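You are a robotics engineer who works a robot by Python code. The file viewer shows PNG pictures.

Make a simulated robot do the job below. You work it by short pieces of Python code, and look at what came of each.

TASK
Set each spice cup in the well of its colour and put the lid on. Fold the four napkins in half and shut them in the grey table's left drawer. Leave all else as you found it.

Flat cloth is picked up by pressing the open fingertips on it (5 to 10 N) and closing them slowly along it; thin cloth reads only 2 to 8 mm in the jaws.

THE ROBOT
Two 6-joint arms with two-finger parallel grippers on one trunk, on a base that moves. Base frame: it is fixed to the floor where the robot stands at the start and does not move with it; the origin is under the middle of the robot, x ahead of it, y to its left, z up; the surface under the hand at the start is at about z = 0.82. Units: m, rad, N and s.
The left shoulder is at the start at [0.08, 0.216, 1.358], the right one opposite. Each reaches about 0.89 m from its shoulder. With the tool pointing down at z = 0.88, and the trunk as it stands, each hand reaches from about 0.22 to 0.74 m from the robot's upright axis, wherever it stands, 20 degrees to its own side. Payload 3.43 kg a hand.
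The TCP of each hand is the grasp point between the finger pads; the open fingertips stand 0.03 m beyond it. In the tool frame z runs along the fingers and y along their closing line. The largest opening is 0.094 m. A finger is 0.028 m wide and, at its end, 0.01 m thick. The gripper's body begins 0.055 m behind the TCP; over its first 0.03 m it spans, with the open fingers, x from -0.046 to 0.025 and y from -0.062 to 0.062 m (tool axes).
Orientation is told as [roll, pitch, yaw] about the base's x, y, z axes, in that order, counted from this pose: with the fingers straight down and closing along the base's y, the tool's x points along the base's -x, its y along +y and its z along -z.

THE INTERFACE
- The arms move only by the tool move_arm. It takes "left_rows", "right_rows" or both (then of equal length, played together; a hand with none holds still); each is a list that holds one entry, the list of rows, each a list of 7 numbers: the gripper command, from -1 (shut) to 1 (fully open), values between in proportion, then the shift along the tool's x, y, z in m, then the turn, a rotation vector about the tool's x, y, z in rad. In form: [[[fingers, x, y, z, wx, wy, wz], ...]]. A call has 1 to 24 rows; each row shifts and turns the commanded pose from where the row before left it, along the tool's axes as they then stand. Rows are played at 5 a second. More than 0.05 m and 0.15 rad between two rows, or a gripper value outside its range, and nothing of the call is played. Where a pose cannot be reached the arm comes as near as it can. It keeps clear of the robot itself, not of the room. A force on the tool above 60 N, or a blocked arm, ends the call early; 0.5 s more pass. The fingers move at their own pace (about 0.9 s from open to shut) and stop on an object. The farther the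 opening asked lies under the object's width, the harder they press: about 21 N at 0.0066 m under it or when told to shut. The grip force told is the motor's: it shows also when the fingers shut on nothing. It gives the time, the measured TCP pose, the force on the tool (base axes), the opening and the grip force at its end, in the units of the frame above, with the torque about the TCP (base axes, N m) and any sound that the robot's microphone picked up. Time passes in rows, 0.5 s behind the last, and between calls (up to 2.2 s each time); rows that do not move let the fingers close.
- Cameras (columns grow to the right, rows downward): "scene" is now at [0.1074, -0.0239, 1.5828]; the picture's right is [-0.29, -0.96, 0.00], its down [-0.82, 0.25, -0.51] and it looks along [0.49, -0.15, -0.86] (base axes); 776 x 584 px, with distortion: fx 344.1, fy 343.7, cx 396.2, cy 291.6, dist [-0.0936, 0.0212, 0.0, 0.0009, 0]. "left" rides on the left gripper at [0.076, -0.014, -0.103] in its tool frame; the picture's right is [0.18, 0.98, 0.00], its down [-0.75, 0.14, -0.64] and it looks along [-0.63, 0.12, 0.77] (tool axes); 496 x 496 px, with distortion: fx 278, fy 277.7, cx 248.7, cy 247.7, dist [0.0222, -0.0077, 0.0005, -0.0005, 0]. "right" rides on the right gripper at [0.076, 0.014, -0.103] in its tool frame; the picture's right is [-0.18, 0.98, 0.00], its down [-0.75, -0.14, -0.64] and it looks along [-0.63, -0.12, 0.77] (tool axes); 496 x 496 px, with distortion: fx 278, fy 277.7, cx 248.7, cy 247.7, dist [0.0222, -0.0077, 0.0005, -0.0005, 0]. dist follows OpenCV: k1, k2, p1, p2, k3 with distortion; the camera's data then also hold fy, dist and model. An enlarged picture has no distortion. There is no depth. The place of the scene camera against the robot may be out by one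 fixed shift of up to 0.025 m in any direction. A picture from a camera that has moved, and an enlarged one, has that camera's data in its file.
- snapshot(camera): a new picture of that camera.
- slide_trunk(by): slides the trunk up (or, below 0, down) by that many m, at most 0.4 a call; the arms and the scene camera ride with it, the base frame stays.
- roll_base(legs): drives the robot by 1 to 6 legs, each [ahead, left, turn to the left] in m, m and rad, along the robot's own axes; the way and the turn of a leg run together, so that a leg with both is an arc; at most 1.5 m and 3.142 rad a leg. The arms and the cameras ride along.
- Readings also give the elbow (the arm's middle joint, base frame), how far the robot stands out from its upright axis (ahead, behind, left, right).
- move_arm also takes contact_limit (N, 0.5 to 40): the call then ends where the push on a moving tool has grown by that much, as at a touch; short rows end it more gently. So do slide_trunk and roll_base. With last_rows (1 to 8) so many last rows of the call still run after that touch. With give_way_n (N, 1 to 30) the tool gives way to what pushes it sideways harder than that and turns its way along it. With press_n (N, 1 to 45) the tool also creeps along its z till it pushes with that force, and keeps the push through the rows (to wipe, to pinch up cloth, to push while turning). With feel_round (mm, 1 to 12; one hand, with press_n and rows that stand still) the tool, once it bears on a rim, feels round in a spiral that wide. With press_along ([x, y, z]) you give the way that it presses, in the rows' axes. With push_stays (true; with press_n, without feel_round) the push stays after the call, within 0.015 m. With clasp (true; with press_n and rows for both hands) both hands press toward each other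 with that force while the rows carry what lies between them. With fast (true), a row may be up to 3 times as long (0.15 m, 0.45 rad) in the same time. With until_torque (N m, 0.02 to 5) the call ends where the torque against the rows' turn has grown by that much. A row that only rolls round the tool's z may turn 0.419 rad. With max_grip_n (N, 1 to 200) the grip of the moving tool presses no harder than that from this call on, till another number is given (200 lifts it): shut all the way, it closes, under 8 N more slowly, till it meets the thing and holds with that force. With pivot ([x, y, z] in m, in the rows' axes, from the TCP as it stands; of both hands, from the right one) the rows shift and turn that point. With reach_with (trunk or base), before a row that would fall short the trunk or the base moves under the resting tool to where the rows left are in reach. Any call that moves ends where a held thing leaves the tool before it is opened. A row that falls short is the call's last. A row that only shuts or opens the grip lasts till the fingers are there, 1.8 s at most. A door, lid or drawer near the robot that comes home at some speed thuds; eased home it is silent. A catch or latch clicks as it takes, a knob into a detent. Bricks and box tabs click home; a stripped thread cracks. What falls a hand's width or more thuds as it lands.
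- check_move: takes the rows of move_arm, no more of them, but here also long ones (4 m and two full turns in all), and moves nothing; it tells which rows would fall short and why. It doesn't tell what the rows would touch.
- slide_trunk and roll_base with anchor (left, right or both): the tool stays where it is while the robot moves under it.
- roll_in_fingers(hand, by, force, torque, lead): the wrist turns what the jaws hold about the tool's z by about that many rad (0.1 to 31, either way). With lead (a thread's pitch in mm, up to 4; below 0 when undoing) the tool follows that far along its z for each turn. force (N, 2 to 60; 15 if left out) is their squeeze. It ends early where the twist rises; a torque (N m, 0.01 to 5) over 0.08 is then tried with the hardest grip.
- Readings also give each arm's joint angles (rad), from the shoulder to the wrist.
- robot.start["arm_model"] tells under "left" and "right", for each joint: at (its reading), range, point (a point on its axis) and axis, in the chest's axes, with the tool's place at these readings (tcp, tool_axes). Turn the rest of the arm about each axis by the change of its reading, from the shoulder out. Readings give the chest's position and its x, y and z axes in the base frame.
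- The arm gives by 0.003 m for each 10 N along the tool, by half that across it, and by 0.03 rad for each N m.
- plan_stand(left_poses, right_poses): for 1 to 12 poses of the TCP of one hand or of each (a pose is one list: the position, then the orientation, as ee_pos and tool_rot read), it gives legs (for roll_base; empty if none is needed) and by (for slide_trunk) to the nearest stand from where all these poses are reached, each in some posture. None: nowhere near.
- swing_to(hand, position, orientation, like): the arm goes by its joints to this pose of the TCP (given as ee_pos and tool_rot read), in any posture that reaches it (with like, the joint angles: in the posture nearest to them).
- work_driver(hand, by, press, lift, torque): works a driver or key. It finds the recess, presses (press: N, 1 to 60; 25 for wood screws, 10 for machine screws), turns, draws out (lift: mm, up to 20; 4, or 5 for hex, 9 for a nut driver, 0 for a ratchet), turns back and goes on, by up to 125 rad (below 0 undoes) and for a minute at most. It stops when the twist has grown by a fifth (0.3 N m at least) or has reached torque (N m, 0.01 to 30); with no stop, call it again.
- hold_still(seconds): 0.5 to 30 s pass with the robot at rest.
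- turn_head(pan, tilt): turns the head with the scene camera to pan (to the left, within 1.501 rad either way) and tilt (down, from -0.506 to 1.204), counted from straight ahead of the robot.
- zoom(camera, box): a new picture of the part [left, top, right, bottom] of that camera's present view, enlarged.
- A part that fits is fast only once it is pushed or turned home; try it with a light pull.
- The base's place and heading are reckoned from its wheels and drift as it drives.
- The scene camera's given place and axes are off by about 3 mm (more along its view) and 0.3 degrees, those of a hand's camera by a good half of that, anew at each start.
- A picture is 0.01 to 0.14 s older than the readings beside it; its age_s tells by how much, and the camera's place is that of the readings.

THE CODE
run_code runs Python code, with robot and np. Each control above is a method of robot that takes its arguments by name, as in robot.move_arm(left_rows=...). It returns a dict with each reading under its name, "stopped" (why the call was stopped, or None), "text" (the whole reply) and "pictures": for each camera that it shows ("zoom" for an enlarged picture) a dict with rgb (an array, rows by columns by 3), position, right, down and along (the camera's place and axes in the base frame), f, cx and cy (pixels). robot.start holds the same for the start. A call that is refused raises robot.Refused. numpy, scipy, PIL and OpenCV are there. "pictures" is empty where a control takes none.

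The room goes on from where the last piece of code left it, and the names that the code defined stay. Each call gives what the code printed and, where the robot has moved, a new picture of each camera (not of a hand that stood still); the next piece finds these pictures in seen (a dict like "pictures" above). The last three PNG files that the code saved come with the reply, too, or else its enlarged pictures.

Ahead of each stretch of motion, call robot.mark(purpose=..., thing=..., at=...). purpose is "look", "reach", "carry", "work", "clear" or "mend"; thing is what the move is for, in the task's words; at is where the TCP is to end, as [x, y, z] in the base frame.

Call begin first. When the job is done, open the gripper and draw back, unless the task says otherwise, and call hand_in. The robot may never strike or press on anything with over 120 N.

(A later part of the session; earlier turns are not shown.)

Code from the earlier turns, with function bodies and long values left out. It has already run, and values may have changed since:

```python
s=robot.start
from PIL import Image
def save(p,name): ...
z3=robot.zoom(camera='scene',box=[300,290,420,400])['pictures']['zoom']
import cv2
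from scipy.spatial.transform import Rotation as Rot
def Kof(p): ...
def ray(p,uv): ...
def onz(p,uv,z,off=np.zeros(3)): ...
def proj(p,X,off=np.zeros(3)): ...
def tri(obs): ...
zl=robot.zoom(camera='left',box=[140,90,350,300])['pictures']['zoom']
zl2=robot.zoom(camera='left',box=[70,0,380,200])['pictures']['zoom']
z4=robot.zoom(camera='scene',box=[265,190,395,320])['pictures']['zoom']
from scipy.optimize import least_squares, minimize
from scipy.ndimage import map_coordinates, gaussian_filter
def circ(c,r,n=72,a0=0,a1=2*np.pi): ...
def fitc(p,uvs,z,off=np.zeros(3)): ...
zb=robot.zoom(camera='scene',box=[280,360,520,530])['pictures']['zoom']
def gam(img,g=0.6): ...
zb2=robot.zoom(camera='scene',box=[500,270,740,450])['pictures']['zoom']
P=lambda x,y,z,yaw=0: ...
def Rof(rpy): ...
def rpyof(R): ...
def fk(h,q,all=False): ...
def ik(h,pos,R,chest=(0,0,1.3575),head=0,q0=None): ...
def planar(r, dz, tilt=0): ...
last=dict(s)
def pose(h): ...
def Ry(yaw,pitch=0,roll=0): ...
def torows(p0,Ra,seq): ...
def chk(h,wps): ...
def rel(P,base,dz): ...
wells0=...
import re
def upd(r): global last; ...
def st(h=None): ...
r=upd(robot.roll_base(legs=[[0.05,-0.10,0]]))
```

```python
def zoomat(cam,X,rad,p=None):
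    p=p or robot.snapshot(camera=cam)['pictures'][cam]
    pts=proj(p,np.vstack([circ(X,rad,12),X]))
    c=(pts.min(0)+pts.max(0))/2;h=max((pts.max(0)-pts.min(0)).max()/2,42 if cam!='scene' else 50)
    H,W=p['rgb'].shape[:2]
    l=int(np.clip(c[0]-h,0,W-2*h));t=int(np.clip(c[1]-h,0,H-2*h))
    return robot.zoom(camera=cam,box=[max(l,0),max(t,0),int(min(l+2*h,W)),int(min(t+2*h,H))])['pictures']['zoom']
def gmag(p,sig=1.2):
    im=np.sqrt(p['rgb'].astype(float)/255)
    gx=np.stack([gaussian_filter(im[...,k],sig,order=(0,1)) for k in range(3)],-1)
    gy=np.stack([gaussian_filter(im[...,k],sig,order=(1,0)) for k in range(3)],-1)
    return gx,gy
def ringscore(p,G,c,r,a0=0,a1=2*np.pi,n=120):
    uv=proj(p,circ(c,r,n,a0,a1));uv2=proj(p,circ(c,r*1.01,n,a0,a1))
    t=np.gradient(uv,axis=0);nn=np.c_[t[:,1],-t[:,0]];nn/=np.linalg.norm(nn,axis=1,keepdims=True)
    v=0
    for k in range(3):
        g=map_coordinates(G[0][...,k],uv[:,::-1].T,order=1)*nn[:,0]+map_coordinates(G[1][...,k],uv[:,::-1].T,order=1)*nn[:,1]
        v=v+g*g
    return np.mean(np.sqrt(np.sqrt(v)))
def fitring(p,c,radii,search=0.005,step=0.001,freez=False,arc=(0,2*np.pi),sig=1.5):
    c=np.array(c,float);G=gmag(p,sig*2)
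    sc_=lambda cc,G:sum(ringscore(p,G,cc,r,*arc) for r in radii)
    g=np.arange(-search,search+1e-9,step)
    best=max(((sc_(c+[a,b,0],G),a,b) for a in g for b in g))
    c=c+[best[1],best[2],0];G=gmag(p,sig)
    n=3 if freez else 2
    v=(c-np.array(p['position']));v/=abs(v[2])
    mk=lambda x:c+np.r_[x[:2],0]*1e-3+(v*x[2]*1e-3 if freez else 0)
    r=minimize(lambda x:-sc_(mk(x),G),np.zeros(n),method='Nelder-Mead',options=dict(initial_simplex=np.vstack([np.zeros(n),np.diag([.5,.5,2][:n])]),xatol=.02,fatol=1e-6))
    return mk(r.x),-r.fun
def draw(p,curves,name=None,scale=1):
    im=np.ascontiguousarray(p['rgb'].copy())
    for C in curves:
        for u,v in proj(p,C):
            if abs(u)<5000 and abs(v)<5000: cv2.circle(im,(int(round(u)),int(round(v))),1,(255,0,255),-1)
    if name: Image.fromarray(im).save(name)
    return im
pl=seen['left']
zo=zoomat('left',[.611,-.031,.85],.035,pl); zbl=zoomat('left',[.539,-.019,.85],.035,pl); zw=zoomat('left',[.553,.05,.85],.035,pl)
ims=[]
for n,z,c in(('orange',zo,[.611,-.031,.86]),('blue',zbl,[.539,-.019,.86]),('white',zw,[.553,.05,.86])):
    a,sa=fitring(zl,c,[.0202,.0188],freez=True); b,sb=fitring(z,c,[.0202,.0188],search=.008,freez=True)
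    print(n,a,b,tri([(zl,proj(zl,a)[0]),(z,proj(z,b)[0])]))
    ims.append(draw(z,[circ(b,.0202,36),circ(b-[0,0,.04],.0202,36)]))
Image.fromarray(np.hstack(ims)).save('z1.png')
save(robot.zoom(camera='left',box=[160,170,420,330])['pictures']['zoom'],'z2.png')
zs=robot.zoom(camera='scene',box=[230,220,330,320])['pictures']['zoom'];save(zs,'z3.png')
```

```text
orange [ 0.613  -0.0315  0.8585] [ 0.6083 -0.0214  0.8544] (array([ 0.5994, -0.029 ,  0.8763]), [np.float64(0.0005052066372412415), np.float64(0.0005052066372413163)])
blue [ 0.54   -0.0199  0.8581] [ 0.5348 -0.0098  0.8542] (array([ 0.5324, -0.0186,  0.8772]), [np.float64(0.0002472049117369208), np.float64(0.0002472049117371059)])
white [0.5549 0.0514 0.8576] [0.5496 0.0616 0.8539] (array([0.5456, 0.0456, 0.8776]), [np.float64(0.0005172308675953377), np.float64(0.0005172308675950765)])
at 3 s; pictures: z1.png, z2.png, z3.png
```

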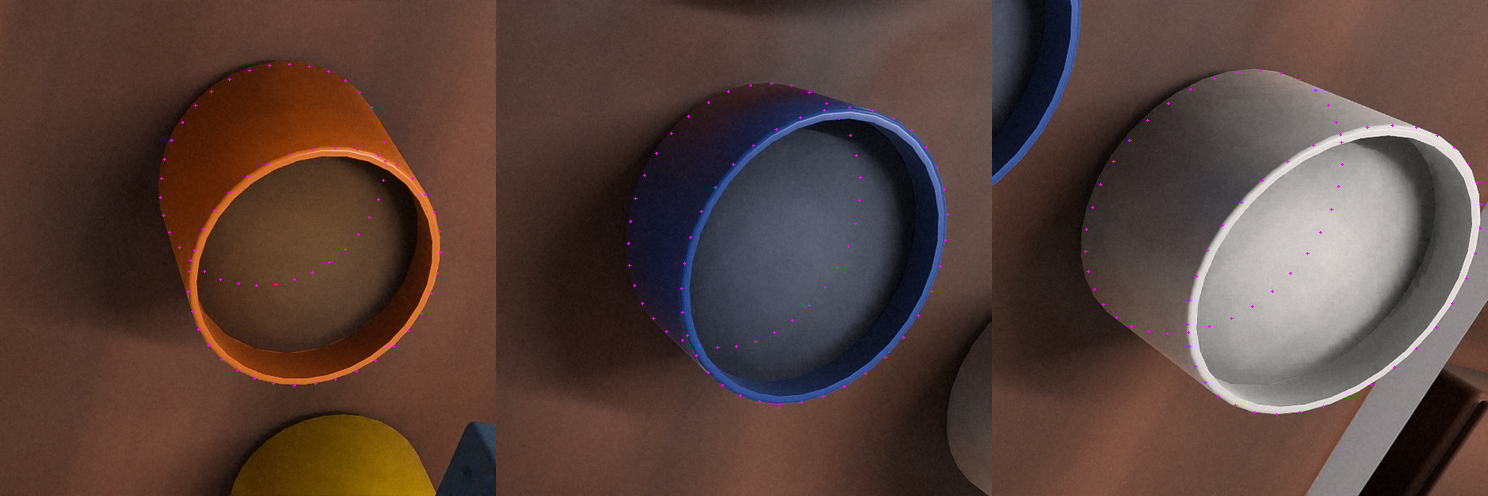

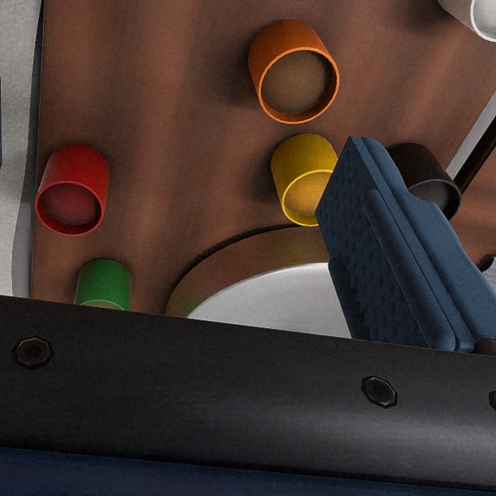

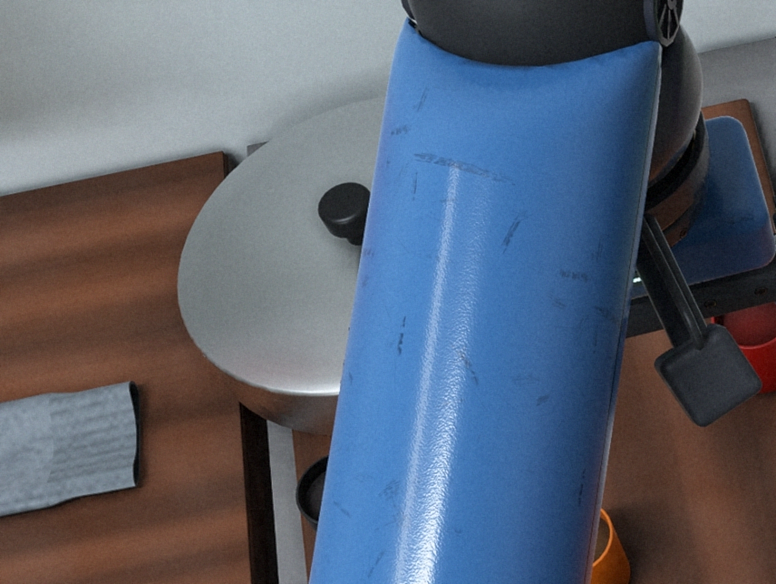

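```python
from scipy.spatial.transform import Slerp
gw=lambda w:2*w/0.094-1
GR={'left':1.0,'right':1.0}
def dense(p0,Ra,g0,wps,blend=0.03):
    P=[np.array(p0,float)]+[np.array(w[0],float) for w in wps]
    Rs=[Ra];G=[g0]
    for w in wps:
        Rs.append(Rs[-1] if len(w)<2 or w[1] is None else w[1]); G.append(G[-1] if len(w)<3 or w[2] is None else w[2])
    n=len(P)-1;M=60
    u=np.linspace(0,n,n*M+1)
    pos=np.stack([np.interp(u,np.arange(n+1),np.array(P)[:,k]) for k in range(3)],1)
    for i in range(1,n):
        la=np.linalg.norm(P[i]-P[i-1]);lb=np.linalg.norm(P[i+1]-P[i])
        if la<1e-4 or lb<1e-4: continue
        bl=blend[i-1] if np.ndim(blend) else blend
        ka=int(M*min(.5,bl/la));kb=int(M*min(.5,bl/lb))
        if ka<1 or kb<1: continue
        A=pos[i*M-ka].copy();B=pos[i*M+kb].copy()
        t=np.r_[np.linspace(0,.5,ka,endpoint=False),np.linspace(.5,1,kb+1)][:,None]
        pos[i*M-ka:i*M+kb+1]=(1-t)**2*A+2*t*(1-t)*P[i]+t*t*B
    rot=Slerp(np.arange(n+1),Rot.from_matrix(np.array(Rs)))(u)
    return u,pos,rot,np.interp(u,np.arange(n+1),G)
def timing(cost,nmin=2,ease=(True,True)):
    # cost: cumulative rows at full pace
    T=cost[-1]
    n=nmin
    while True:
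        w=np.ones(n)
        if ease[0]: w=np.minimum(w,(np.arange(n)+1)/2.5)
        if ease[1]: w=np.minimum(w,(np.arange(n)[::-1]+1)/3.)
        if w.sum()>=T: break
        n+=1
    return np.cumsum(w)/w.sum()*T
def plan(paths,v=0.04,w=0.135,blend=0.03,nmin=2,ease=(True,True)):
    D={h:dense(*pose(h),GR[h],wps,blend) for h,wps in paths.items()}
    cs=[]
    for h,(u,pos,rot,g) in D.items():
        dp=np.linalg.norm(np.diff(pos,axis=0),axis=1);dr=(rot[:-1].inv()*rot[1:]).magnitude()
        cs.append(np.maximum(np.maximum(dp/v,dr/w),1e-6))
    cost=np.r_[0,np.cumsum(np.max(cs,axis=0))]
    ts=timing(cost,nmin,ease);out={}
    for h,(u,pos,rot,g) in D.items():
        uu=np.clip(np.interp(ts,cost,u),0,u[-1]);sl=Slerp(u,rot)
        out[h]=[(np.array([np.interp(a,u,pos[:,k]) for k in range(3)]),sl(a).as_matrix(),float(np.interp(a,u,g))) for a in uu]
    return out
def play(seqs,check=True,dry=False,**kw):
    rows={h:torows(*pose(h),sq) for h,sq in seqs.items()}
    n=len(next(iter(rows.values())))
    if check:
        k=int(np.ceil(n/24))
        sub={h+'_rows':[torows(*pose(h),sq[::-1][::k][::-1])] for h,sq in seqs.items()}
        t=robot.check_move(**sub)['text']
        if dry: print(n,'rows:',t); return
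        if 'every row is in reach' not in t: raise RuntimeError(t)
    for i in range(0,n,24):
        r=upd(robot.move_arm(**{h+'_rows':[rw[i:i+24]] for h,rw in rows.items()},**kw))
        for h,rw in rows.items(): GR[h]=rw[min(i+23,n-1)][0]
        if r['stopped']: print('STOPPED',r['stopped']); break
    for ln in r['text'].split('\n'):
        if not re.match(r'(time|left_|right_|trunk travel|robot x|stands out|chest|head pan)',ln): print('  >',ln)
    return r
def go(h,wps,v=0.04,w=0.135,blend=0.03,nmin=2,ease=(True,True),**kw):
    return play(plan({h:wps},v,w,blend,nmin,ease),**kw)
def grip(h,g,n=1,**kw):
    hs=[h] if isinstance(h,str) else h
    r=upd(robot.move_arm(**{a+'_rows':[[[g,0,0,0,0,0,0]]*n] for a in hs},**kw))
    for a in hs: GR[a]=g
    return r
r=go('left',[((0.602,-0.026,0.935),Ry(0),gw(0.062))])
st('left')
pl2=r['pictures']['left']
zo2=zoomat('left',[.602,-.026,.86],.035,pl2); zb2=zoomat('left',[.532,-.015,.86],.035,pl2); zw2=zoomat('left',[.545,.05,.86],.035,pl2)
ims=[]
for n,z1_,z,c in(('orange',zo,zo2,[0.6083,-0.0214,0.8544]),('blue',zbl,zb2,[ 0.5348,-0.0098,0.8542]),('white',zw,zw2,[0.5496,0.0616,0.8539])):
    c=np.array(c);c0=onz(z1_,proj(z1_,c)[0],.872)
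    b,sb=fitring(z,c0,[.0188,.0175],search=.008,freez=True)
    print(n,c0,b,tri([(z1_,proj(z1_,c)[0]),(z,proj(z,b)[0])]))
    ims.append(draw(z,[circ(b,.0188,36),circ(b-[0,0,.037],.0188,36)]))
Image.fromarray(np.hstack(ims)).save('z1.png')
```

```text
> left joints allow a turn about the tool's z of: [3.316, -2.618]
left pos [0.6017, -0.0247, 0.9357] rot [-0.003, -0.005, 0.0] F [-1.0, -0.4, -0.7] w 0.0619 gf 0.0
t 5.2 chest [0.0482, -0.0959, 1.4175] base [0.0467, -0.0939, -0.005] stopped None
Traceback (most recent call last):
  File "code10", line 71, in <module>
    pl2=r['pictures']['left']
        ~~~~~~~~~~~~~^^^^^^^^
KeyError: 'left'
at 5 s; pictures: scene, left
```

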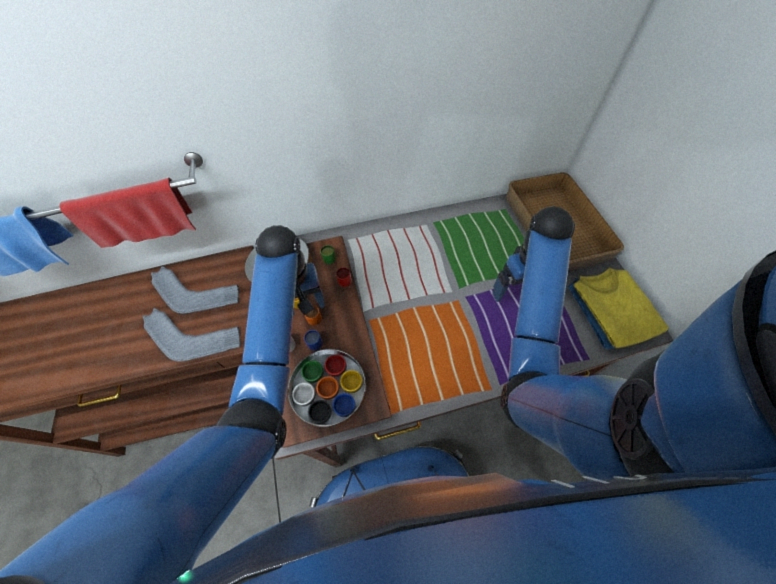

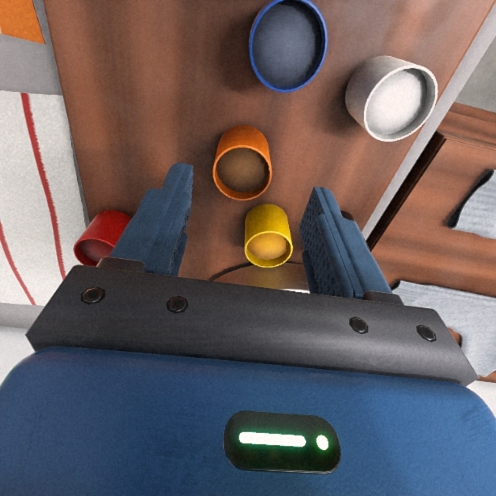

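```python
pl2=robot.snapshot(camera='left')['pictures']['left']
zo2=zoomat('left',[.602,-.026,.86],.035,pl2); zb2=zoomat('left',[.532,-.015,.86],.035,pl2); zw2=zoomat('left',[.545,.05,.86],.035,pl2); zy2=zoomat('left',[.665,.005,.86],.035,pl2)
ims=[]
for n,z1_,z,c,ca in(('orange',zo,zo2,[0.6083,-0.0214,0.8544],[0.613,-0.0315,0.8585]),('blue',zbl,zb2,[ 0.5348,-0.0098,0.8542],[0.54,-0.0199,0.8581]),('white',zw,zw2,[0.5496,0.0616,0.8539],[0.5549,0.0514,0.8576])):
    c=np.array(c);c0=onz(z1_,proj(z1_,c)[0],.86)
    b,sb=fitring(z,c0,[.0202,.0188],search=.01,freez=True)
    print(n,c0,b,tri([(z1_,proj(z1_,c)[0]),(z,proj(z,b)[0])]),tri([(zl,proj(zl,ca)[0]),(z,proj(z,b)[0])]))
    ims.append(draw(z,[circ(b,.0202,36),circ(b-[0,0,.04],.0202,36)]))
Image.fromarray(np.hstack(ims)).save('z1.png')
print(pl2['position'],pl['position'])
```

```text
orange [ 0.6061 -0.0232  0.86  ] [ 0.6086 -0.028   0.8591] (array([ 0.5994, -0.0292,  0.8782]), [np.float64(0.00021039002216630348), np.float64(0.00021039002216636992)]) (array([ 0.6016, -0.0293,  0.8734]), [np.float64(0.0005097729111922467), np.float64(0.000509772911192222)])
blue [ 0.5342 -0.012   0.86  ] [ 0.5353 -0.0163  0.8588] (array([ 0.5334, -0.0185,  0.8771]), [np.float64(0.0008044890798572364), np.float64(0.0008044890798570218)]) (array([ 0.5342, -0.0186,  0.8729]), [np.float64(0.0005010393879483799), np.float64(0.000501039387948455)])
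white [0.5486 0.0576 0.86  ] [0.5501 0.055  0.8585] (array([0.5454, 0.0408, 0.8857]), [np.float64(0.0007494850418855091), np.float64(0.0007494850418856492)]) (array([0.5478, 0.0471, 0.8728]), [np.float64(0.0004346024266895684), np.float64(0.0004346024266895085)])
[ 0.5244 -0.0387  1.0368] [ 0.5101 -0.106   1.1094]
at 5 s; pictures: z1.png
```

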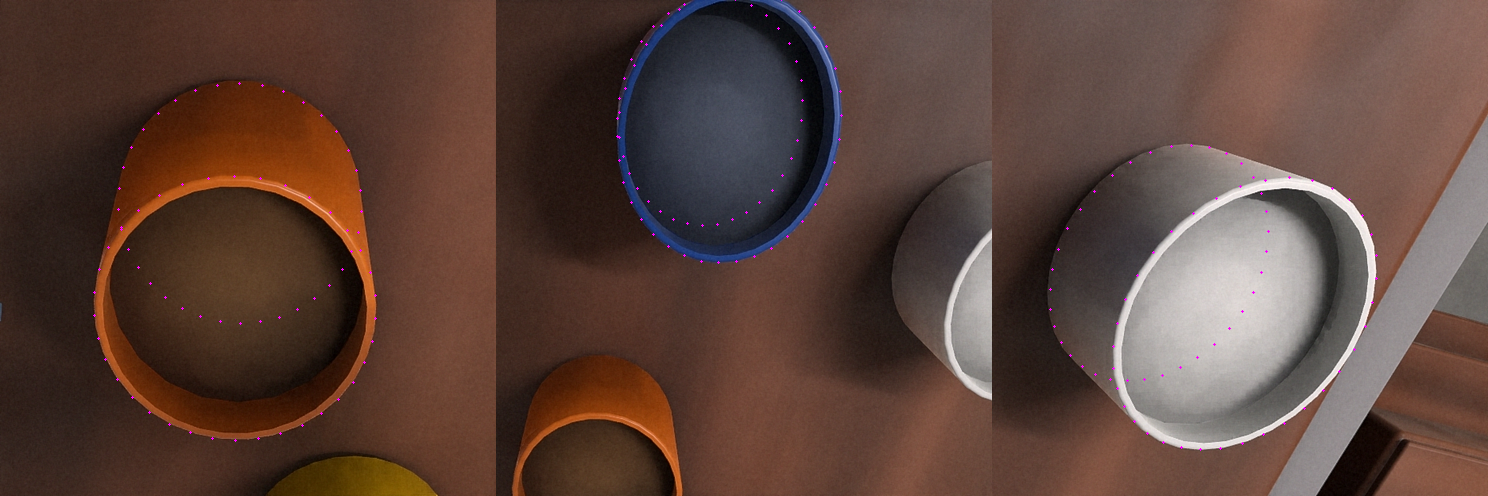

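```python
CR=[.0186,.0173];ZT=.873
cups={}
for n,z,c in(('orange',zo2,[.6016,-.0293]),('blue',zb2,[.5342,-.0186]),('white',zw2,[.5478,.047]),('yellow',zy2,[.66,0.002])):
    cups[n],_=fitring(z,[*c,ZT],CR,search=.008);print(n,cups[n])
# scene view at this stand
zt=robot.zoom(camera='scene',box=[275,325,385,435])['pictures']['zoom']
ims=[]
b,_=fitring(zt,[.534,-.018,ZT],CR,search=.015,step=.0015);print('blue in scene',b)
off=cups['blue']-b
for z in(.87,.88):
  print('tin rim scene',z,fitc(z3,[(184,305),(235,183),(395,103),(545,165),(603,290),(545,425),(385,495),(240,435)],z))
  print('tin rim left',z,fitc(zl2,[(16,0),(60,62),(130,116),(190,139),(240,145),(320,130),(380,102),(440,55),(482,0)],z))
for z in(.85,.855,.86):
  print('green well left',z,fitc(zl2,[(232,10),(238,60),(265,98),(300,111),(340,98),(368,60),(378,10)],z),'red',fitc(zl2,[(70,0),(90,40),(125,68),(160,76),(195,60),(215,30),(219,0)],z))
  print('   scene',fitc(z3,[(251,213),(268,176),(309,163),(352,178),(367,215),(350,252),(309,267),(268,252)],z),fitc(z3,[(376,182),(392,145),(433,131),(475,145),(490,182),(474,218),(433,233),(392,218)],z))
print('blue cup scene0',fitring(z4,[.534,-.018,ZT],CR,search=.015,step=.0015))
save(zt,'z1.png')
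```

```text
orange [ 0.602  -0.0288  0.873 ]
blue [ 0.5344 -0.0181  0.873 ]
white [0.548  0.0474 0.873 ]
yellow [0.6603 0.0018 0.873 ]
blue in scene [ 0.5333 -0.0218  0.873 ]
tin rim scene 0.87 (array([ 0.4068, -0.0335,  0.0876]), np.float64(0.001794959417119879))
tin rim left 0.87 (array([ 0.4156, -0.029 ,  0.0835]), np.float64(0.0017123303378644705))
tin rim scene 0.88 (array([ 0.4026, -0.0334,  0.0864]), np.float64(0.0017697776069073579))
tin rim left 0.88 (array([ 0.4181, -0.0278,  0.0788]), np.float64(0.0016168294826616886))
green well left 0.85 (array([ 0.4618, -0.0014,  0.025 ]), np.float64(0.00018573876865362812)) red (array([ 0.4606, -0.056 ,  0.0255]), np.float64(0.00043810664727114007))
   scene (array([ 0.4607, -0.0063,  0.0258]), np.float64(0.0013886059078752136)) (array([ 0.46  , -0.0633,  0.0257]), np.float64(0.0007973691913067127))
green well left 0.855 (array([ 0.4618, -0.0015,  0.0243]), np.float64(0.00018107899001884933)) red (array([ 0.4606, -0.0548,  0.0248]), np.float64(0.00042711551194516556))
   scene (array([ 0.4583, -0.0064,  0.0256]), np.float64(0.0013791312492741938)) (array([ 0.4576, -0.063 ,  0.0255]), np.float64(0.0007919286263431864))
green well left 0.86 (array([ 0.4618, -0.0017,  0.0237]), np.float64(0.00017641921135445535)) red (array([ 0.4607, -0.0536,  0.0242]), np.float64(0.0004161243766402159))
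   scene (array([ 0.4559, -0.0065,  0.0254]), np.float64(0.0013696565906564095)) (array([ 0.4552, -0.0627,  0.0254]), np.float64(0.0007864880612502879))
blue cup scene0 (array([ 0.5348, -0.025 ,  0.873 ]), np.float64(0.48000196053568867))
at 5 s; pictures: z1.png
```

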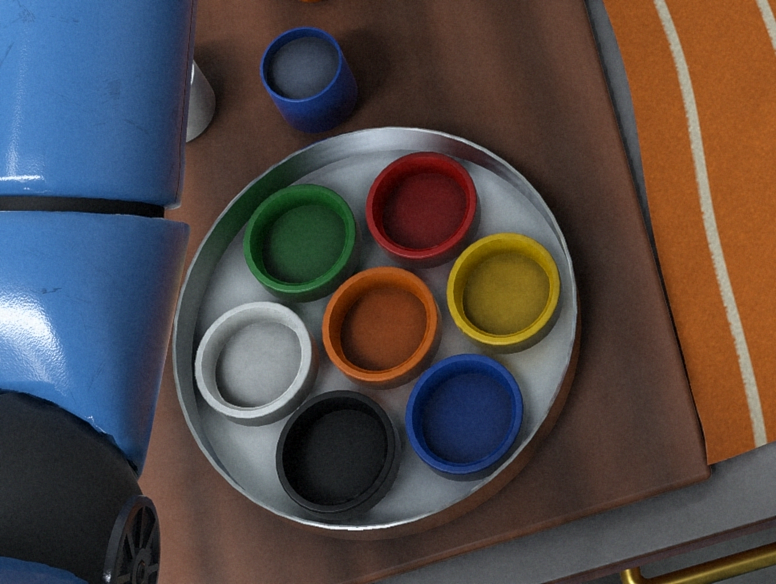

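```python
ZG=.889;ZC=.942
c=cups['orange']
robot.mark(purpose='reach',thing='orange spice cup',at=[c[0],c[1],ZG])
go('left',[((c[0],c[1],.91),Ry(0),gw(.054)),((c[0],c[1],ZG),Ry(0),gw(.054))],v=.025)
st('left')
grip('left',gw(.029)); st('left')
gp=robot.snapshot(camera='left')['pictures']['left']; gpose=pose('left')
robot.mark(purpose='carry',thing='orange spice cup',at=[.412,-.028,.892])
sq=plan({'left':[((c[0],c[1],ZC),),((.445,-.028,ZC),)]},blend=.012)
play(sq,dry=True)
```

```text
> left joints allow a turn about the tool's z of: [3.316, -2.618]
left pos [0.6013, -0.0292, 0.8888] rot [0.0, 0.005, 0.0] F [0.1, 0.0, 0.1] w 0.0541 gf 0.0
t 6.5 chest [0.0483, -0.096, 1.4175] base [0.0467, -0.0939, -0.005] stopped None
left pos [0.6017, -0.0293, 0.8892] rot [0.0, 0.005, 0.0] F [-0.7, 0.1, 1.1] w 0.0367 gf 21.2
t 7.7 chest [0.0481, -0.096, 1.4176] base [0.0467, -0.0939, -0.005] stopped None
7 rows: every row is in reach
at 8 s; pictures: scene, left
```

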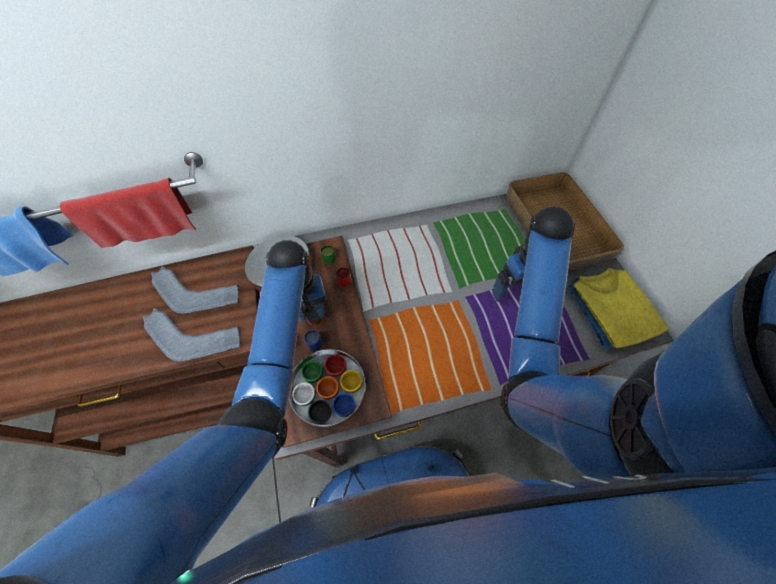

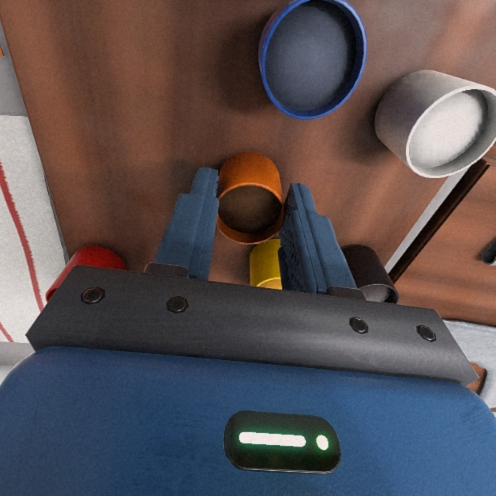

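```python
def inhand(h='left'):
    P,R=pose(h);g=P+R@np.array([0,0,.016])
    z=zoomat(h,g,.035)
    b,sb=fitring(z,g,CR,search=.005,freez=True)
    return R.T@(b-P),z,b
o,z,b=inhand();print('in hand',o)
im0=draw(z,[circ(b,.0186,36)])
go('left',[((c[0],c[1],ZC),Ry(0)),((.44,-.028,ZC),)],blend=.012)
st('left')
pw=robot.snapshot(camera='left')['pictures']['left']
o,z,b=inhand();print('in hand',o)
Image.fromarray(np.hstack([im0,draw(z,[circ(b,.0186,36)])])).save('z1.png')
zw_=zoomat('left',[.412,-.028,.85],.07,pw);save(zw_,'z2.png')
```

```text
in hand [-0.0002  0.0006  0.0169]
  > left joints allow a turn about the tool's z of: [3.316, -2.443]
left pos [0.4398, -0.0275, 0.942] rot [-0.002, 0.002, 0.0] F [-0.9, 0.2, -0.3] w 0.0367 gf 21.1
t 9.7 chest [0.0483, -0.096, 1.4175] base [0.0467, -0.0939, -0.005] stopped None
in hand [-0.0002  0.0006  0.0167]
at 10 s; pictures: scene, left, z1.png, z2.png
```

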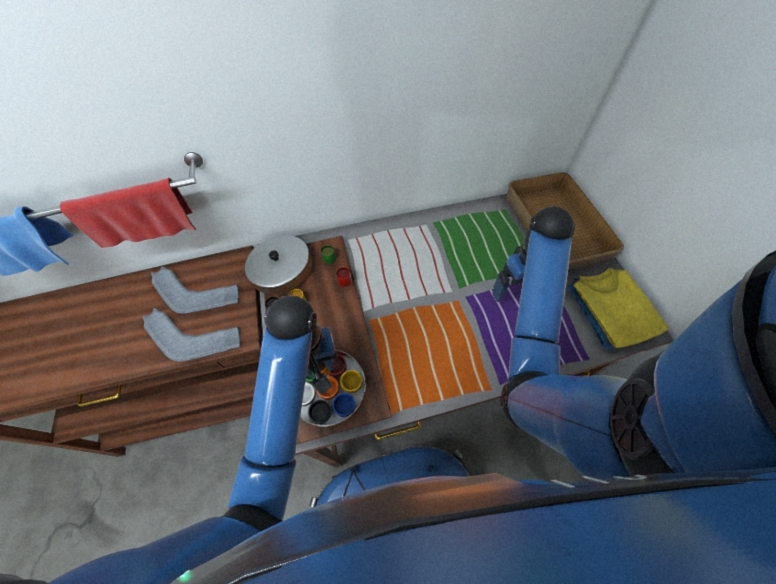

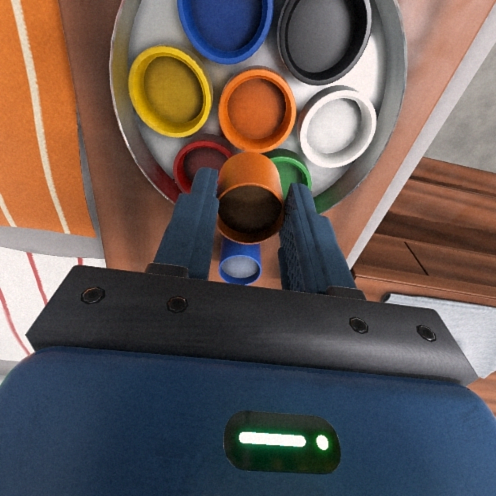

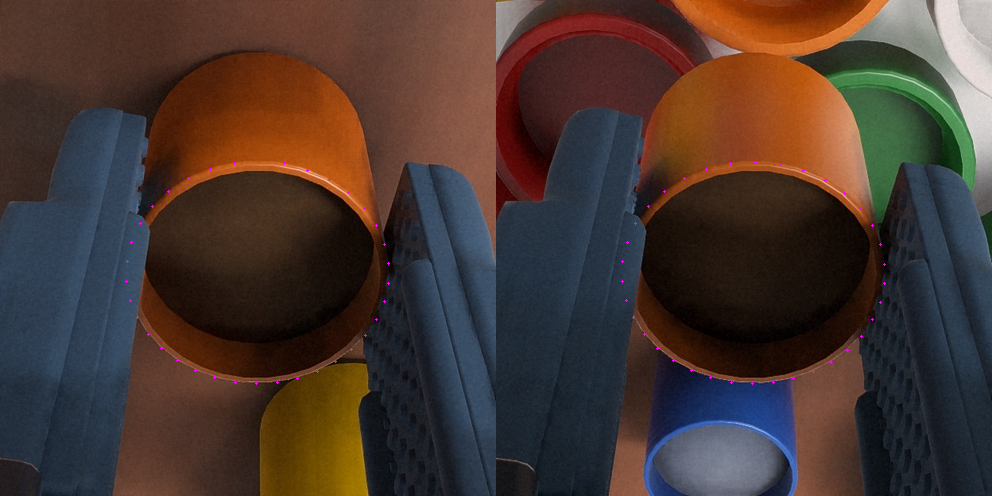

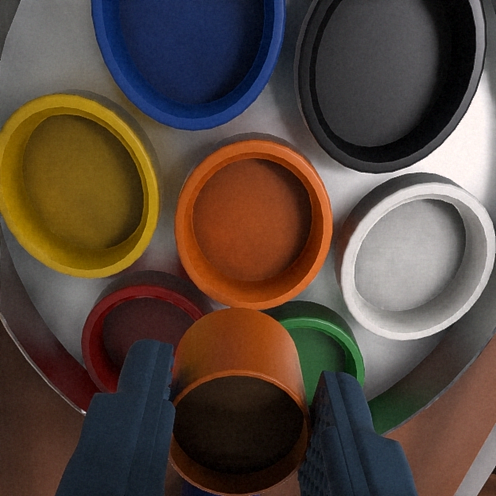

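```python
or_o=[(175,225),(196,165),(250,139),(308,160),(333,222),(312,283),(262,307),(200,285)]
or_i=[(186,225),(205,175),(252,154),(300,173),(321,225),(300,277),(255,297),(206,275)]
gr_o=[(283,316),(310,314),(340,330),(358,355),(365,385)]
for z in (.845,.85,.855):
    print(z,fitc(zw_,or_o,z),fitc(zw_,or_i,z))
zg=zoomat('left',[.462,-.001,.85],.035,pw); zor=zoomat('left',[.413,-.028,.85],.035,pw)
W={}
for z in (.846,.85,.854):
    k=(pw['position'][2]-z)/(pw['position'][2]-.85)
    for n,c in dict(orange=(.413,-.028),yellow=(.412,-.083),white=(.413,.027),red=(.461,-.056),green=(.462,-.001),blue=(.364,-.055),black=(.365,0)).items():
        zz=zoomat('left',[*c,.85],.035,pw)
        arc=dict(red=(2.2,4.6),green=(1.3,3.3),blue=(-1.5,1.5),black=(-1.5,1.5)).get(n,(0,2*np.pi))
        b,sb=fitring(zz,[*c,z],[.0246*k,.0205*k],search=.005,arc=arc)
        W[n,z]=(b,zz)
        print(z,n,b,round(sb,3))
ims=[draw(W[n,.85][1],[circ(W[n,.85][0],.0246,36),circ(W[n,.85][0],.0205,36),circ(W[n,.85][0]-[0,0,.012],.02,36)]) for n in('orange','yellow','white','green','red','blue')]
Image.fromarray(np.vstack([np.hstack(ims[:3]),np.hstack(ims[3:])])).save('z1.png')
```

```text
0.845 (array([ 0.4118, -0.0264,  0.0256]), np.float64(0.0006230457906003482)) (array([ 0.4118, -0.0267,  0.0217]), np.float64(0.0003875490052276283))
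0.85 (array([ 0.4106, -0.0268,  0.0249]), np.float64(0.0006073677398055581)) (array([ 0.4106, -0.0271,  0.0211]), np.float64(0.00037779689112923953))
0.855 (array([ 0.4094, -0.0272,  0.0243]), np.float64(0.0005916896890082526)) (array([ 0.4094, -0.0274,  0.0206]), np.float64(0.00036804477707498215))
0.846 orange [ 0.4125 -0.0267  0.846 ] 0.334
0.846 yellow [ 0.4116 -0.083   0.846 ] 0.356
0.846 white [0.4129 0.0294 0.846 ] 0.375
0.846 red [ 0.4602 -0.0559  0.846 ] 0.365
0.846 green [0.461 0.001 0.846] 0.34
0.846 blue [ 0.3635 -0.0544  0.846 ] 0.361
0.846 black [0.3642 0.0022 0.846 ] 0.49
0.85 orange [ 0.4115 -0.0271  0.85  ] 0.334
0.85 yellow [ 0.4106 -0.0821  0.85  ] 0.358
0.85 white [0.4118 0.028  0.85  ] 0.37
0.85 red [ 0.4582 -0.0555  0.85  ] 0.367
0.85 green [0.4581 0.0009 0.85  ] 0.289
0.85 blue [ 0.3635 -0.0542  0.85  ] 0.367
0.85 black [0.3642 0.0013 0.85  ] 0.496
0.854 orange [ 0.4105 -0.0273  0.854 ] 0.342
0.854 yellow [ 0.4097 -0.0813  0.854 ] 0.353
0.854 white [0.4108 0.0265 0.854 ] 0.375
0.854 red [ 0.4562 -0.0553  0.854 ] 0.369
0.854 green [ 0.4571 -0.0007  0.854 ] 0.338
0.854 blue [ 0.3635 -0.0539  0.854 ] 0.369
0.854 black [0.3653 0.0012 0.854 ] 0.398
at 10 s; pictures: z1.png
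```

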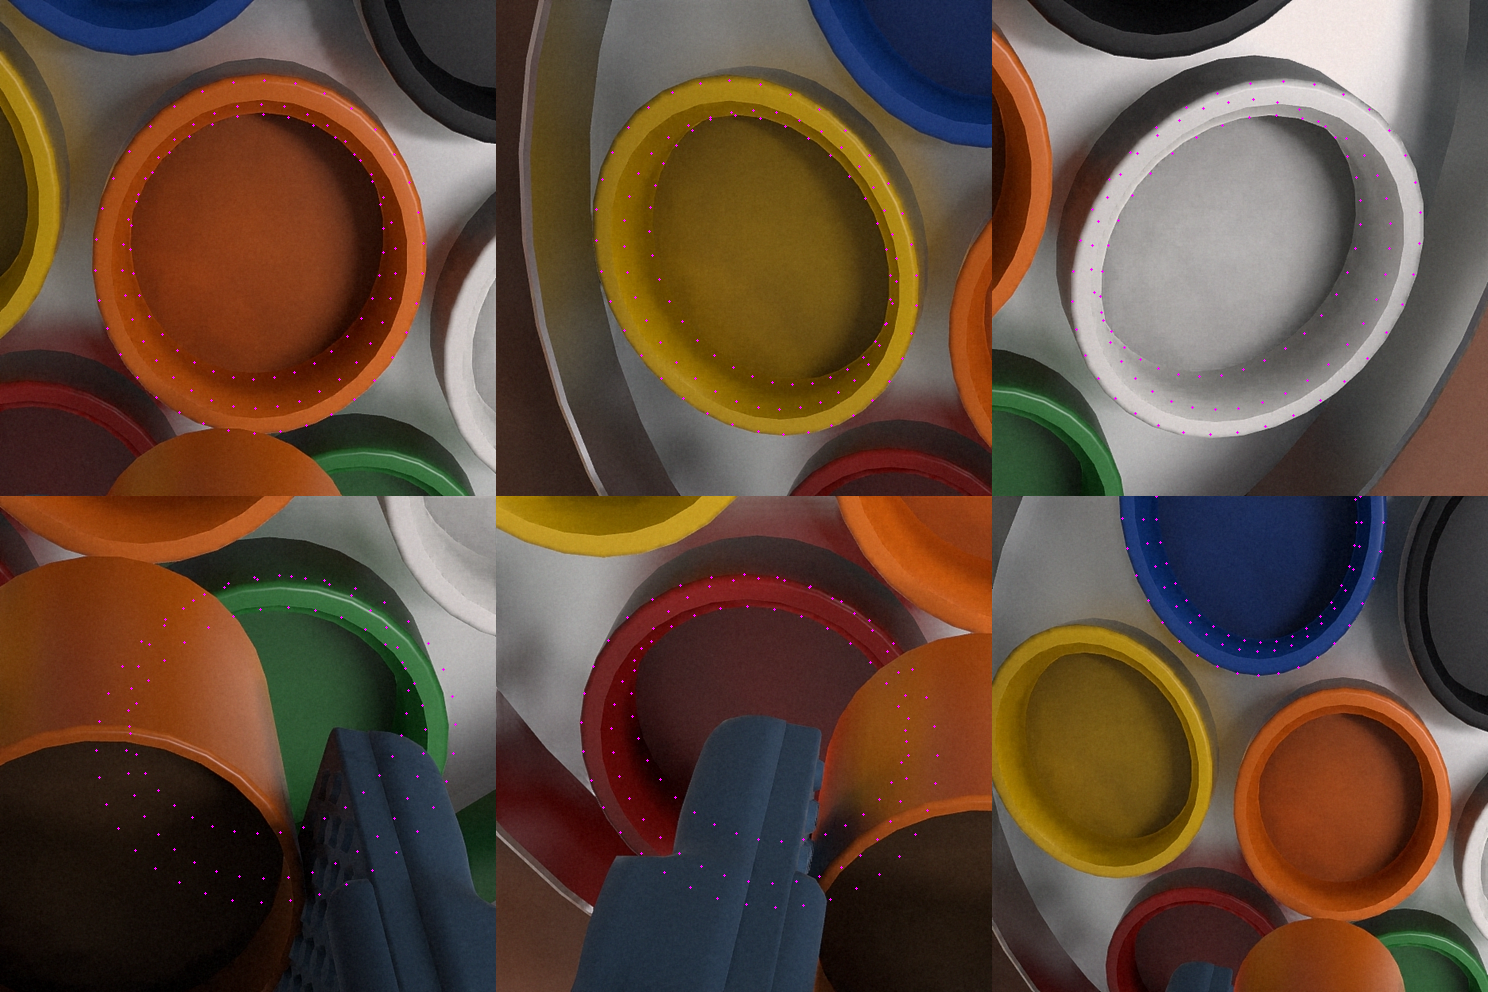

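```python
WR=[.0251,.0214];ZW=.848
wells={}
for n,c in dict(orange=(.412,-.027),yellow=(.411,-.082),white=(.412,.028),red=(.460,-.056),green=(.461,.0),blue=(.3635,-.054),black=(.364,0.002)).items():
    arc=dict(red=(2.2,4.6),green=(1.3,3.3),blue=(-1.5,1.5),black=(-1.5,1.5)).get(n,(0,2*np.pi))
    wells[n],sb=fitring(W[n,.85][1],[*c,ZW],WR,search=.002,arc=arc);print(n,wells[n],round(sb,3))
def lower(h,xy,R,o,zlo=.8885):
    t=np.r_[xy[:2],0]-np.r_[(R@o)[:2],0]
    return t
t=wells['orange'].copy();t[:2]-=(Ry(0)@np.r_[o[:2],0])[:2]
print(t)
go('left',[((t[0],t[1],.93),Ry(0)),((t[0],t[1],.906),)],v=.025,blend=.012)
st('left')
P,R=pose('left')
r=go('left',[((t[0],t[1],.8885),Ry(0))],v=.005,ease=(False,False),contact_limit=6)
st('left')
save(zoomat('left',[t[0],t[1],.86],.05),'z1.png')
```

```text
orange [ 0.4121 -0.0261  0.848 ] 0.306
yellow [ 0.4109 -0.0822  0.848 ] 0.336
white [0.4123 0.029  0.848 ] 0.385
red [ 0.4596 -0.0556  0.848 ] 0.345
green [0.4603 0.0005 0.848 ] 0.314
blue [ 0.3633 -0.0542  0.848 ] 0.387
black [0.3637 0.0023 0.848 ] 0.437
[ 0.412  -0.0266  0.848 ]
  > left joints allow a turn about the tool's z of: [3.491, -2.443]
left pos [0.4126, -0.0272, 0.9052] rot [-0.002, 0.002, 0.0] F [-1.4, -0.1, 0.8] w 0.0367 gf 20.4
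t 10.9 chest [0.0487, -0.0961, 1.4175] base [0.0467, -0.0939, -0.005] stopped None
STOPPED stopped in row 4 (left hand): the force on the tool changed by as much as was asked; the commanded pose now lies on the row's line, as far along as the tool got
  > left joints allow a turn about the tool's z of: [3.491, -2.443]
  > stopped in row 4 (left hand): the force on the tool changed by as much as was asked; the commanded pose now lies on the row's line, as far along as the tool got
left pos [0.4117, -0.0264, 0.8931] rot [0.005, -0.007, 0.0] F [-0.4, -0.5, 2.1] w 0.0367 gf 20.7
t 12.4 chest [0.0483, -0.096, 1.4175] base [0.0467, -0.0939, -0.005] stopped stopped in row 4 (left hand): the force on the tool changed by as much as was asked; the commanded pose now lies on the row's line, as far along as the tool got
at 12 s; pictures: scene, left, z1.png
```

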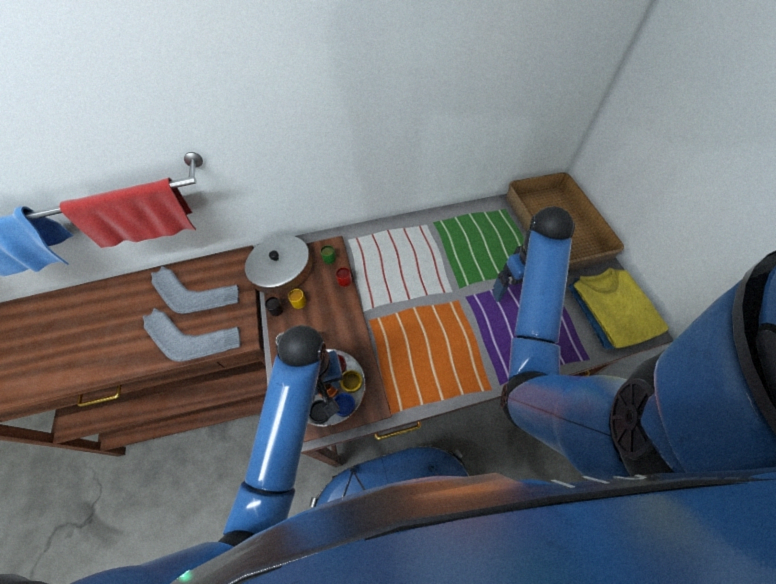

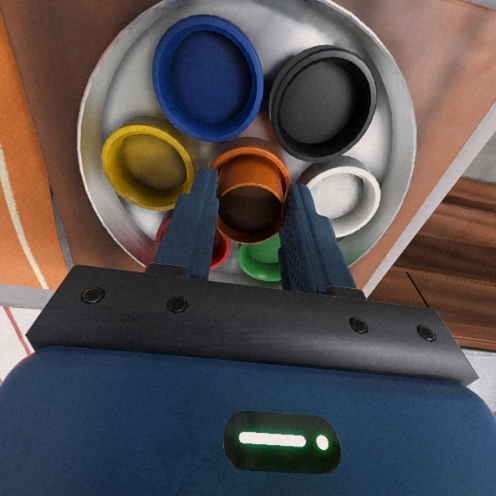

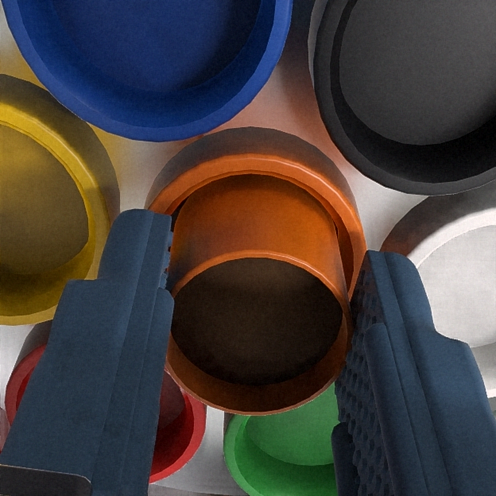

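```python
pw2=robot.snapshot(camera='left')['pictures']['left']
ims=[]
for n in('blue','black','yellow','white'):
    zz=zoomat('left',wells[n],.035,pw2)
    b,sb=fitring(zz,wells[n],WR,search=.003,freez=True)
    print(n,b,round(sb,3),tri([(zz,proj(zz,b)[0]),(pw,proj(pw,wells[n])[0])]))
    ims.append(draw(zz,[circ(b,WR[0],36),circ(b,WR[1],36)]))
Image.fromarray(np.vstack([np.hstack(ims[:2]),np.hstack(ims[2:])])).save('z1.png')
for z in(.856,.86,.864,.868,.872):
    out=[]
    for p_ in(pw,pw2):
        G=gmag(p_,0.8);rr=np.arange(.079,.094,.00025)
        sc2=[ringscore(p_,G,[.4118,-.0265,z],r_,1.0,2.0)+ringscore(p_,G,[.4118,-.0265,z],r_,4.2,5.3) for r_ in rr]
        out.append((round(rr[np.argmax(sc2)],4),round(max(sc2),3)))
    print(z,out)
zz=robot.zoom(camera='left',box=[70,0,430,300])['pictures']['zoom']
draw(zz,[circ([.4118,-.0265,.864],.086,72)],'z2.png')
zlid=robot.zoom(camera='scene',box=[235,225,365,325])['pictures']['zoom'];save(zlid,'z3.png')
```

```text
blue [ 0.3637 -0.0535  0.8488] 0.396 (array([ 0.3633, -0.0537,  0.8508]), [np.float64(0.0003581559840706683), np.float64(0.00035815598407064694)])
black [0.3654 0.0026 0.8469] 0.414 (array([0.3638, 0.0008, 0.854 ]), [np.float64(0.000252221911772345), np.float64(0.0002522219117723673)])
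yellow [ 0.4119 -0.0824  0.848 ] 0.361 (array([ 0.4101, -0.0814,  0.8513]), [np.float64(4.5301123942366975e-05), np.float64(4.530112394234655e-05)])
white [0.4129 0.0288 0.849 ] 0.341 (array([0.4115, 0.0276, 0.8515]), [np.float64(9.806695941279719e-05), np.float64(9.806695941298881e-05)])
0.856 [(np.float64(0.0893), np.float64(0.602)), (np.float64(0.0885), np.float64(0.666))]
0.86 [(np.float64(0.0878), np.float64(0.57)), (np.float64(0.0865), np.float64(0.783))]
0.864 [(np.float64(0.0863), np.float64(0.487)), (np.float64(0.0835), np.float64(0.632))]
0.868 [(np.float64(0.0838), np.float64(0.458)), (np.float64(0.081), np.float64(0.474))]
0.872 [(np.float64(0.082), np.float64(0.41)), (np.float64(0.079), np.float64(0.346))]
at 12 s; pictures: z1.png, z2.png, z3.png
```

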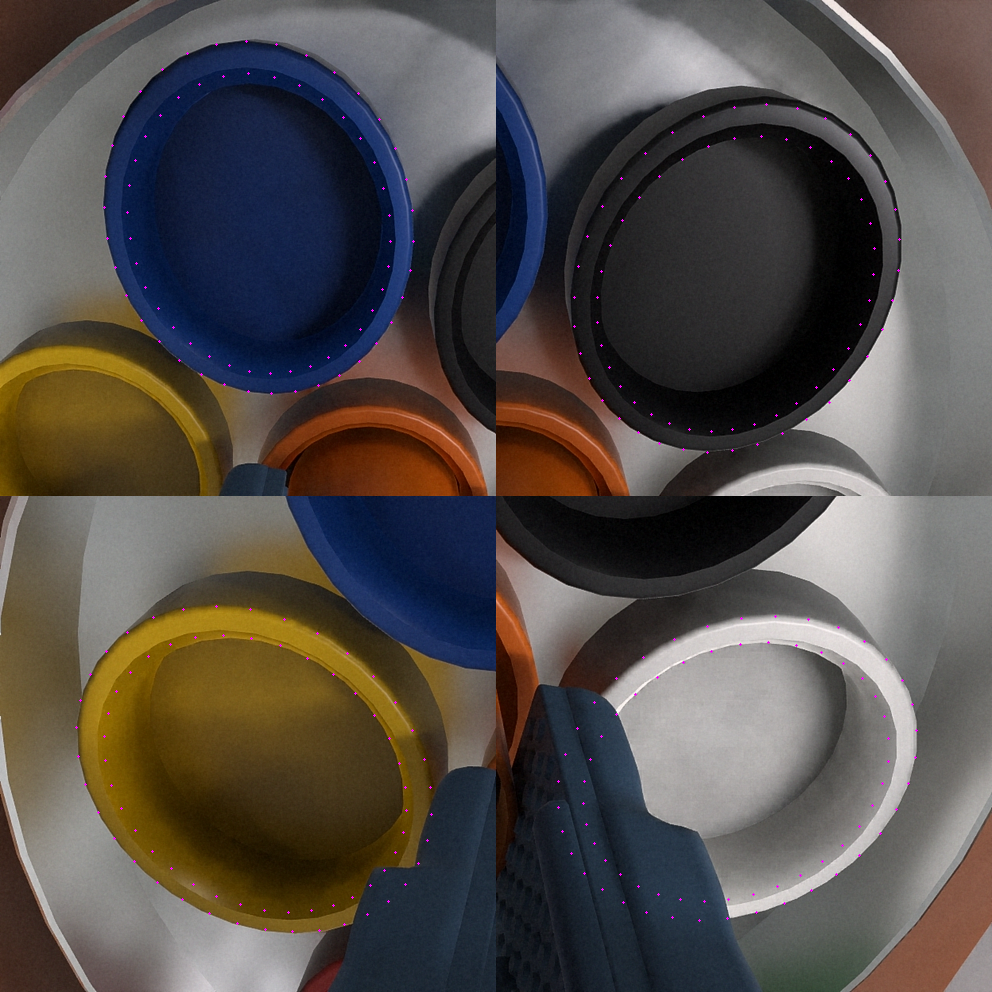

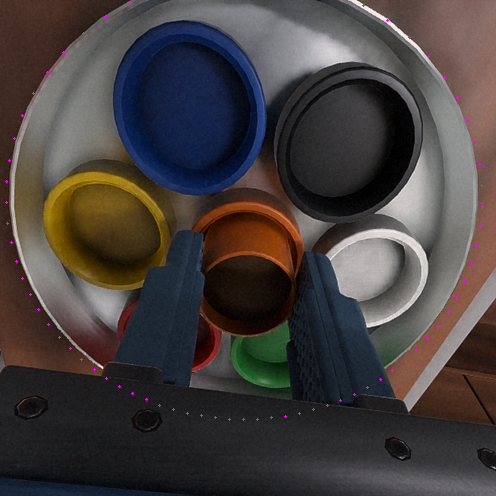

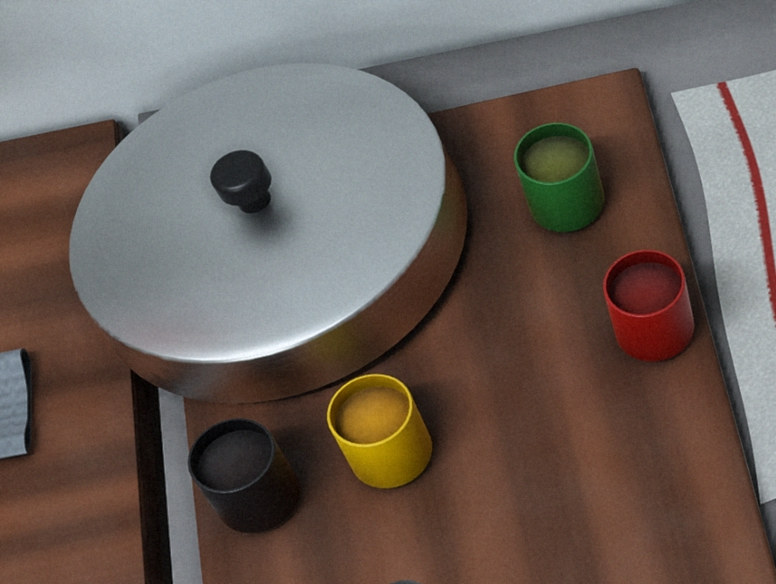

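```python
P,R=pose('left')
def ontool(p,uv,x):
    o_=R.T@(np.array(p['position'])-P);d=ray(p,uv)@R
    return o_+d*((x-o_[0])/d[:,0])[:,None]
for x in(.014,.011,.009):
    print(x);print(ontool(pw2,[(217,170),(198,169),(191,194),(179,194),(171,222),(155,262),(300,183),(309,187),(316,212),(329,218)],x))
TC=np.array([.4118,-.0265]);
for n in ('blue','black','yellow','white','red','green'): d=wells[n][:2]-TC; print(n,np.linalg.norm(d),np.degrees(np.arctan2(d[1],d[0])))
for n,c in dict(black=(.657,.06),yellow=(.66,.002),red=(.70,-.135),green=(.79,-.11)).items():
    b,sb=fitring(zlid,[*c,ZT],[.0191,.0178],search=.02,step=.002);print(n,'scene',b,sb)
```

```text
0.014
[[ 0.014  -0.0187  0.0329]
 [ 0.014  -0.028   0.0303]
 [ 0.014  -0.0275  0.0052]
 [ 0.014  -0.0323  0.0036]
 [ 0.014  -0.0314 -0.017 ]
 [ 0.014  -0.0316 -0.0386]
 [ 0.014   0.0257  0.0346]
 [ 0.014   0.0302  0.0317]
 [ 0.014   0.0293  0.0071]
 [ 0.014   0.0347  0.0037]]
0.011
[[ 0.011  -0.0189  0.0393]
 [ 0.011  -0.0286  0.0366]
 [ 0.011  -0.0282  0.0103]
 [ 0.011  -0.0332  0.0086]
 [ 0.011  -0.0322 -0.0129]
 [ 0.011  -0.0325 -0.0356]
 [ 0.011   0.0275  0.0411]
 [ 0.011   0.0323  0.0381]
 [ 0.011   0.0313  0.0123]
 [ 0.011   0.0371  0.0087]]
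0.009
[[ 0.009  -0.0191  0.0436]
 [ 0.009  -0.0291  0.0408]
 [ 0.009  -0.0286  0.0137]
 [ 0.009  -0.0338  0.0119]
 [ 0.009  -0.0327 -0.0102]
 [ 0.009  -0.033  -0.0336]
 [ 0.009   0.0288  0.0455]
 [ 0.009   0.0337  0.0423]
 [ 0.009   0.0327  0.0158]
 [ 0.009   0.0386  0.0121]]
blue 0.055893473744994024 -150.25362424446166
black 0.05604345538629295 149.02536940448994
yellow 0.05568965105845238 -90.91931619045124
white 0.05550773510034148 89.43350039285711
red 0.05598208221527778 -31.36470053305489
green 0.05552147902238162 29.094627605278184
black scene [0.658  0.0619 0.873 ] 0.5175095198098765
yellow scene [ 0.6633 -0.0011  0.873 ] 0.6348386862995901
red scene [ 0.6944 -0.1361  0.873 ] 0.5121437647952071
green scene [ 0.7832 -0.1099  0.873 ] 0.4715692062248702
at 12 s; pictures: none, as the robot has not moved
```

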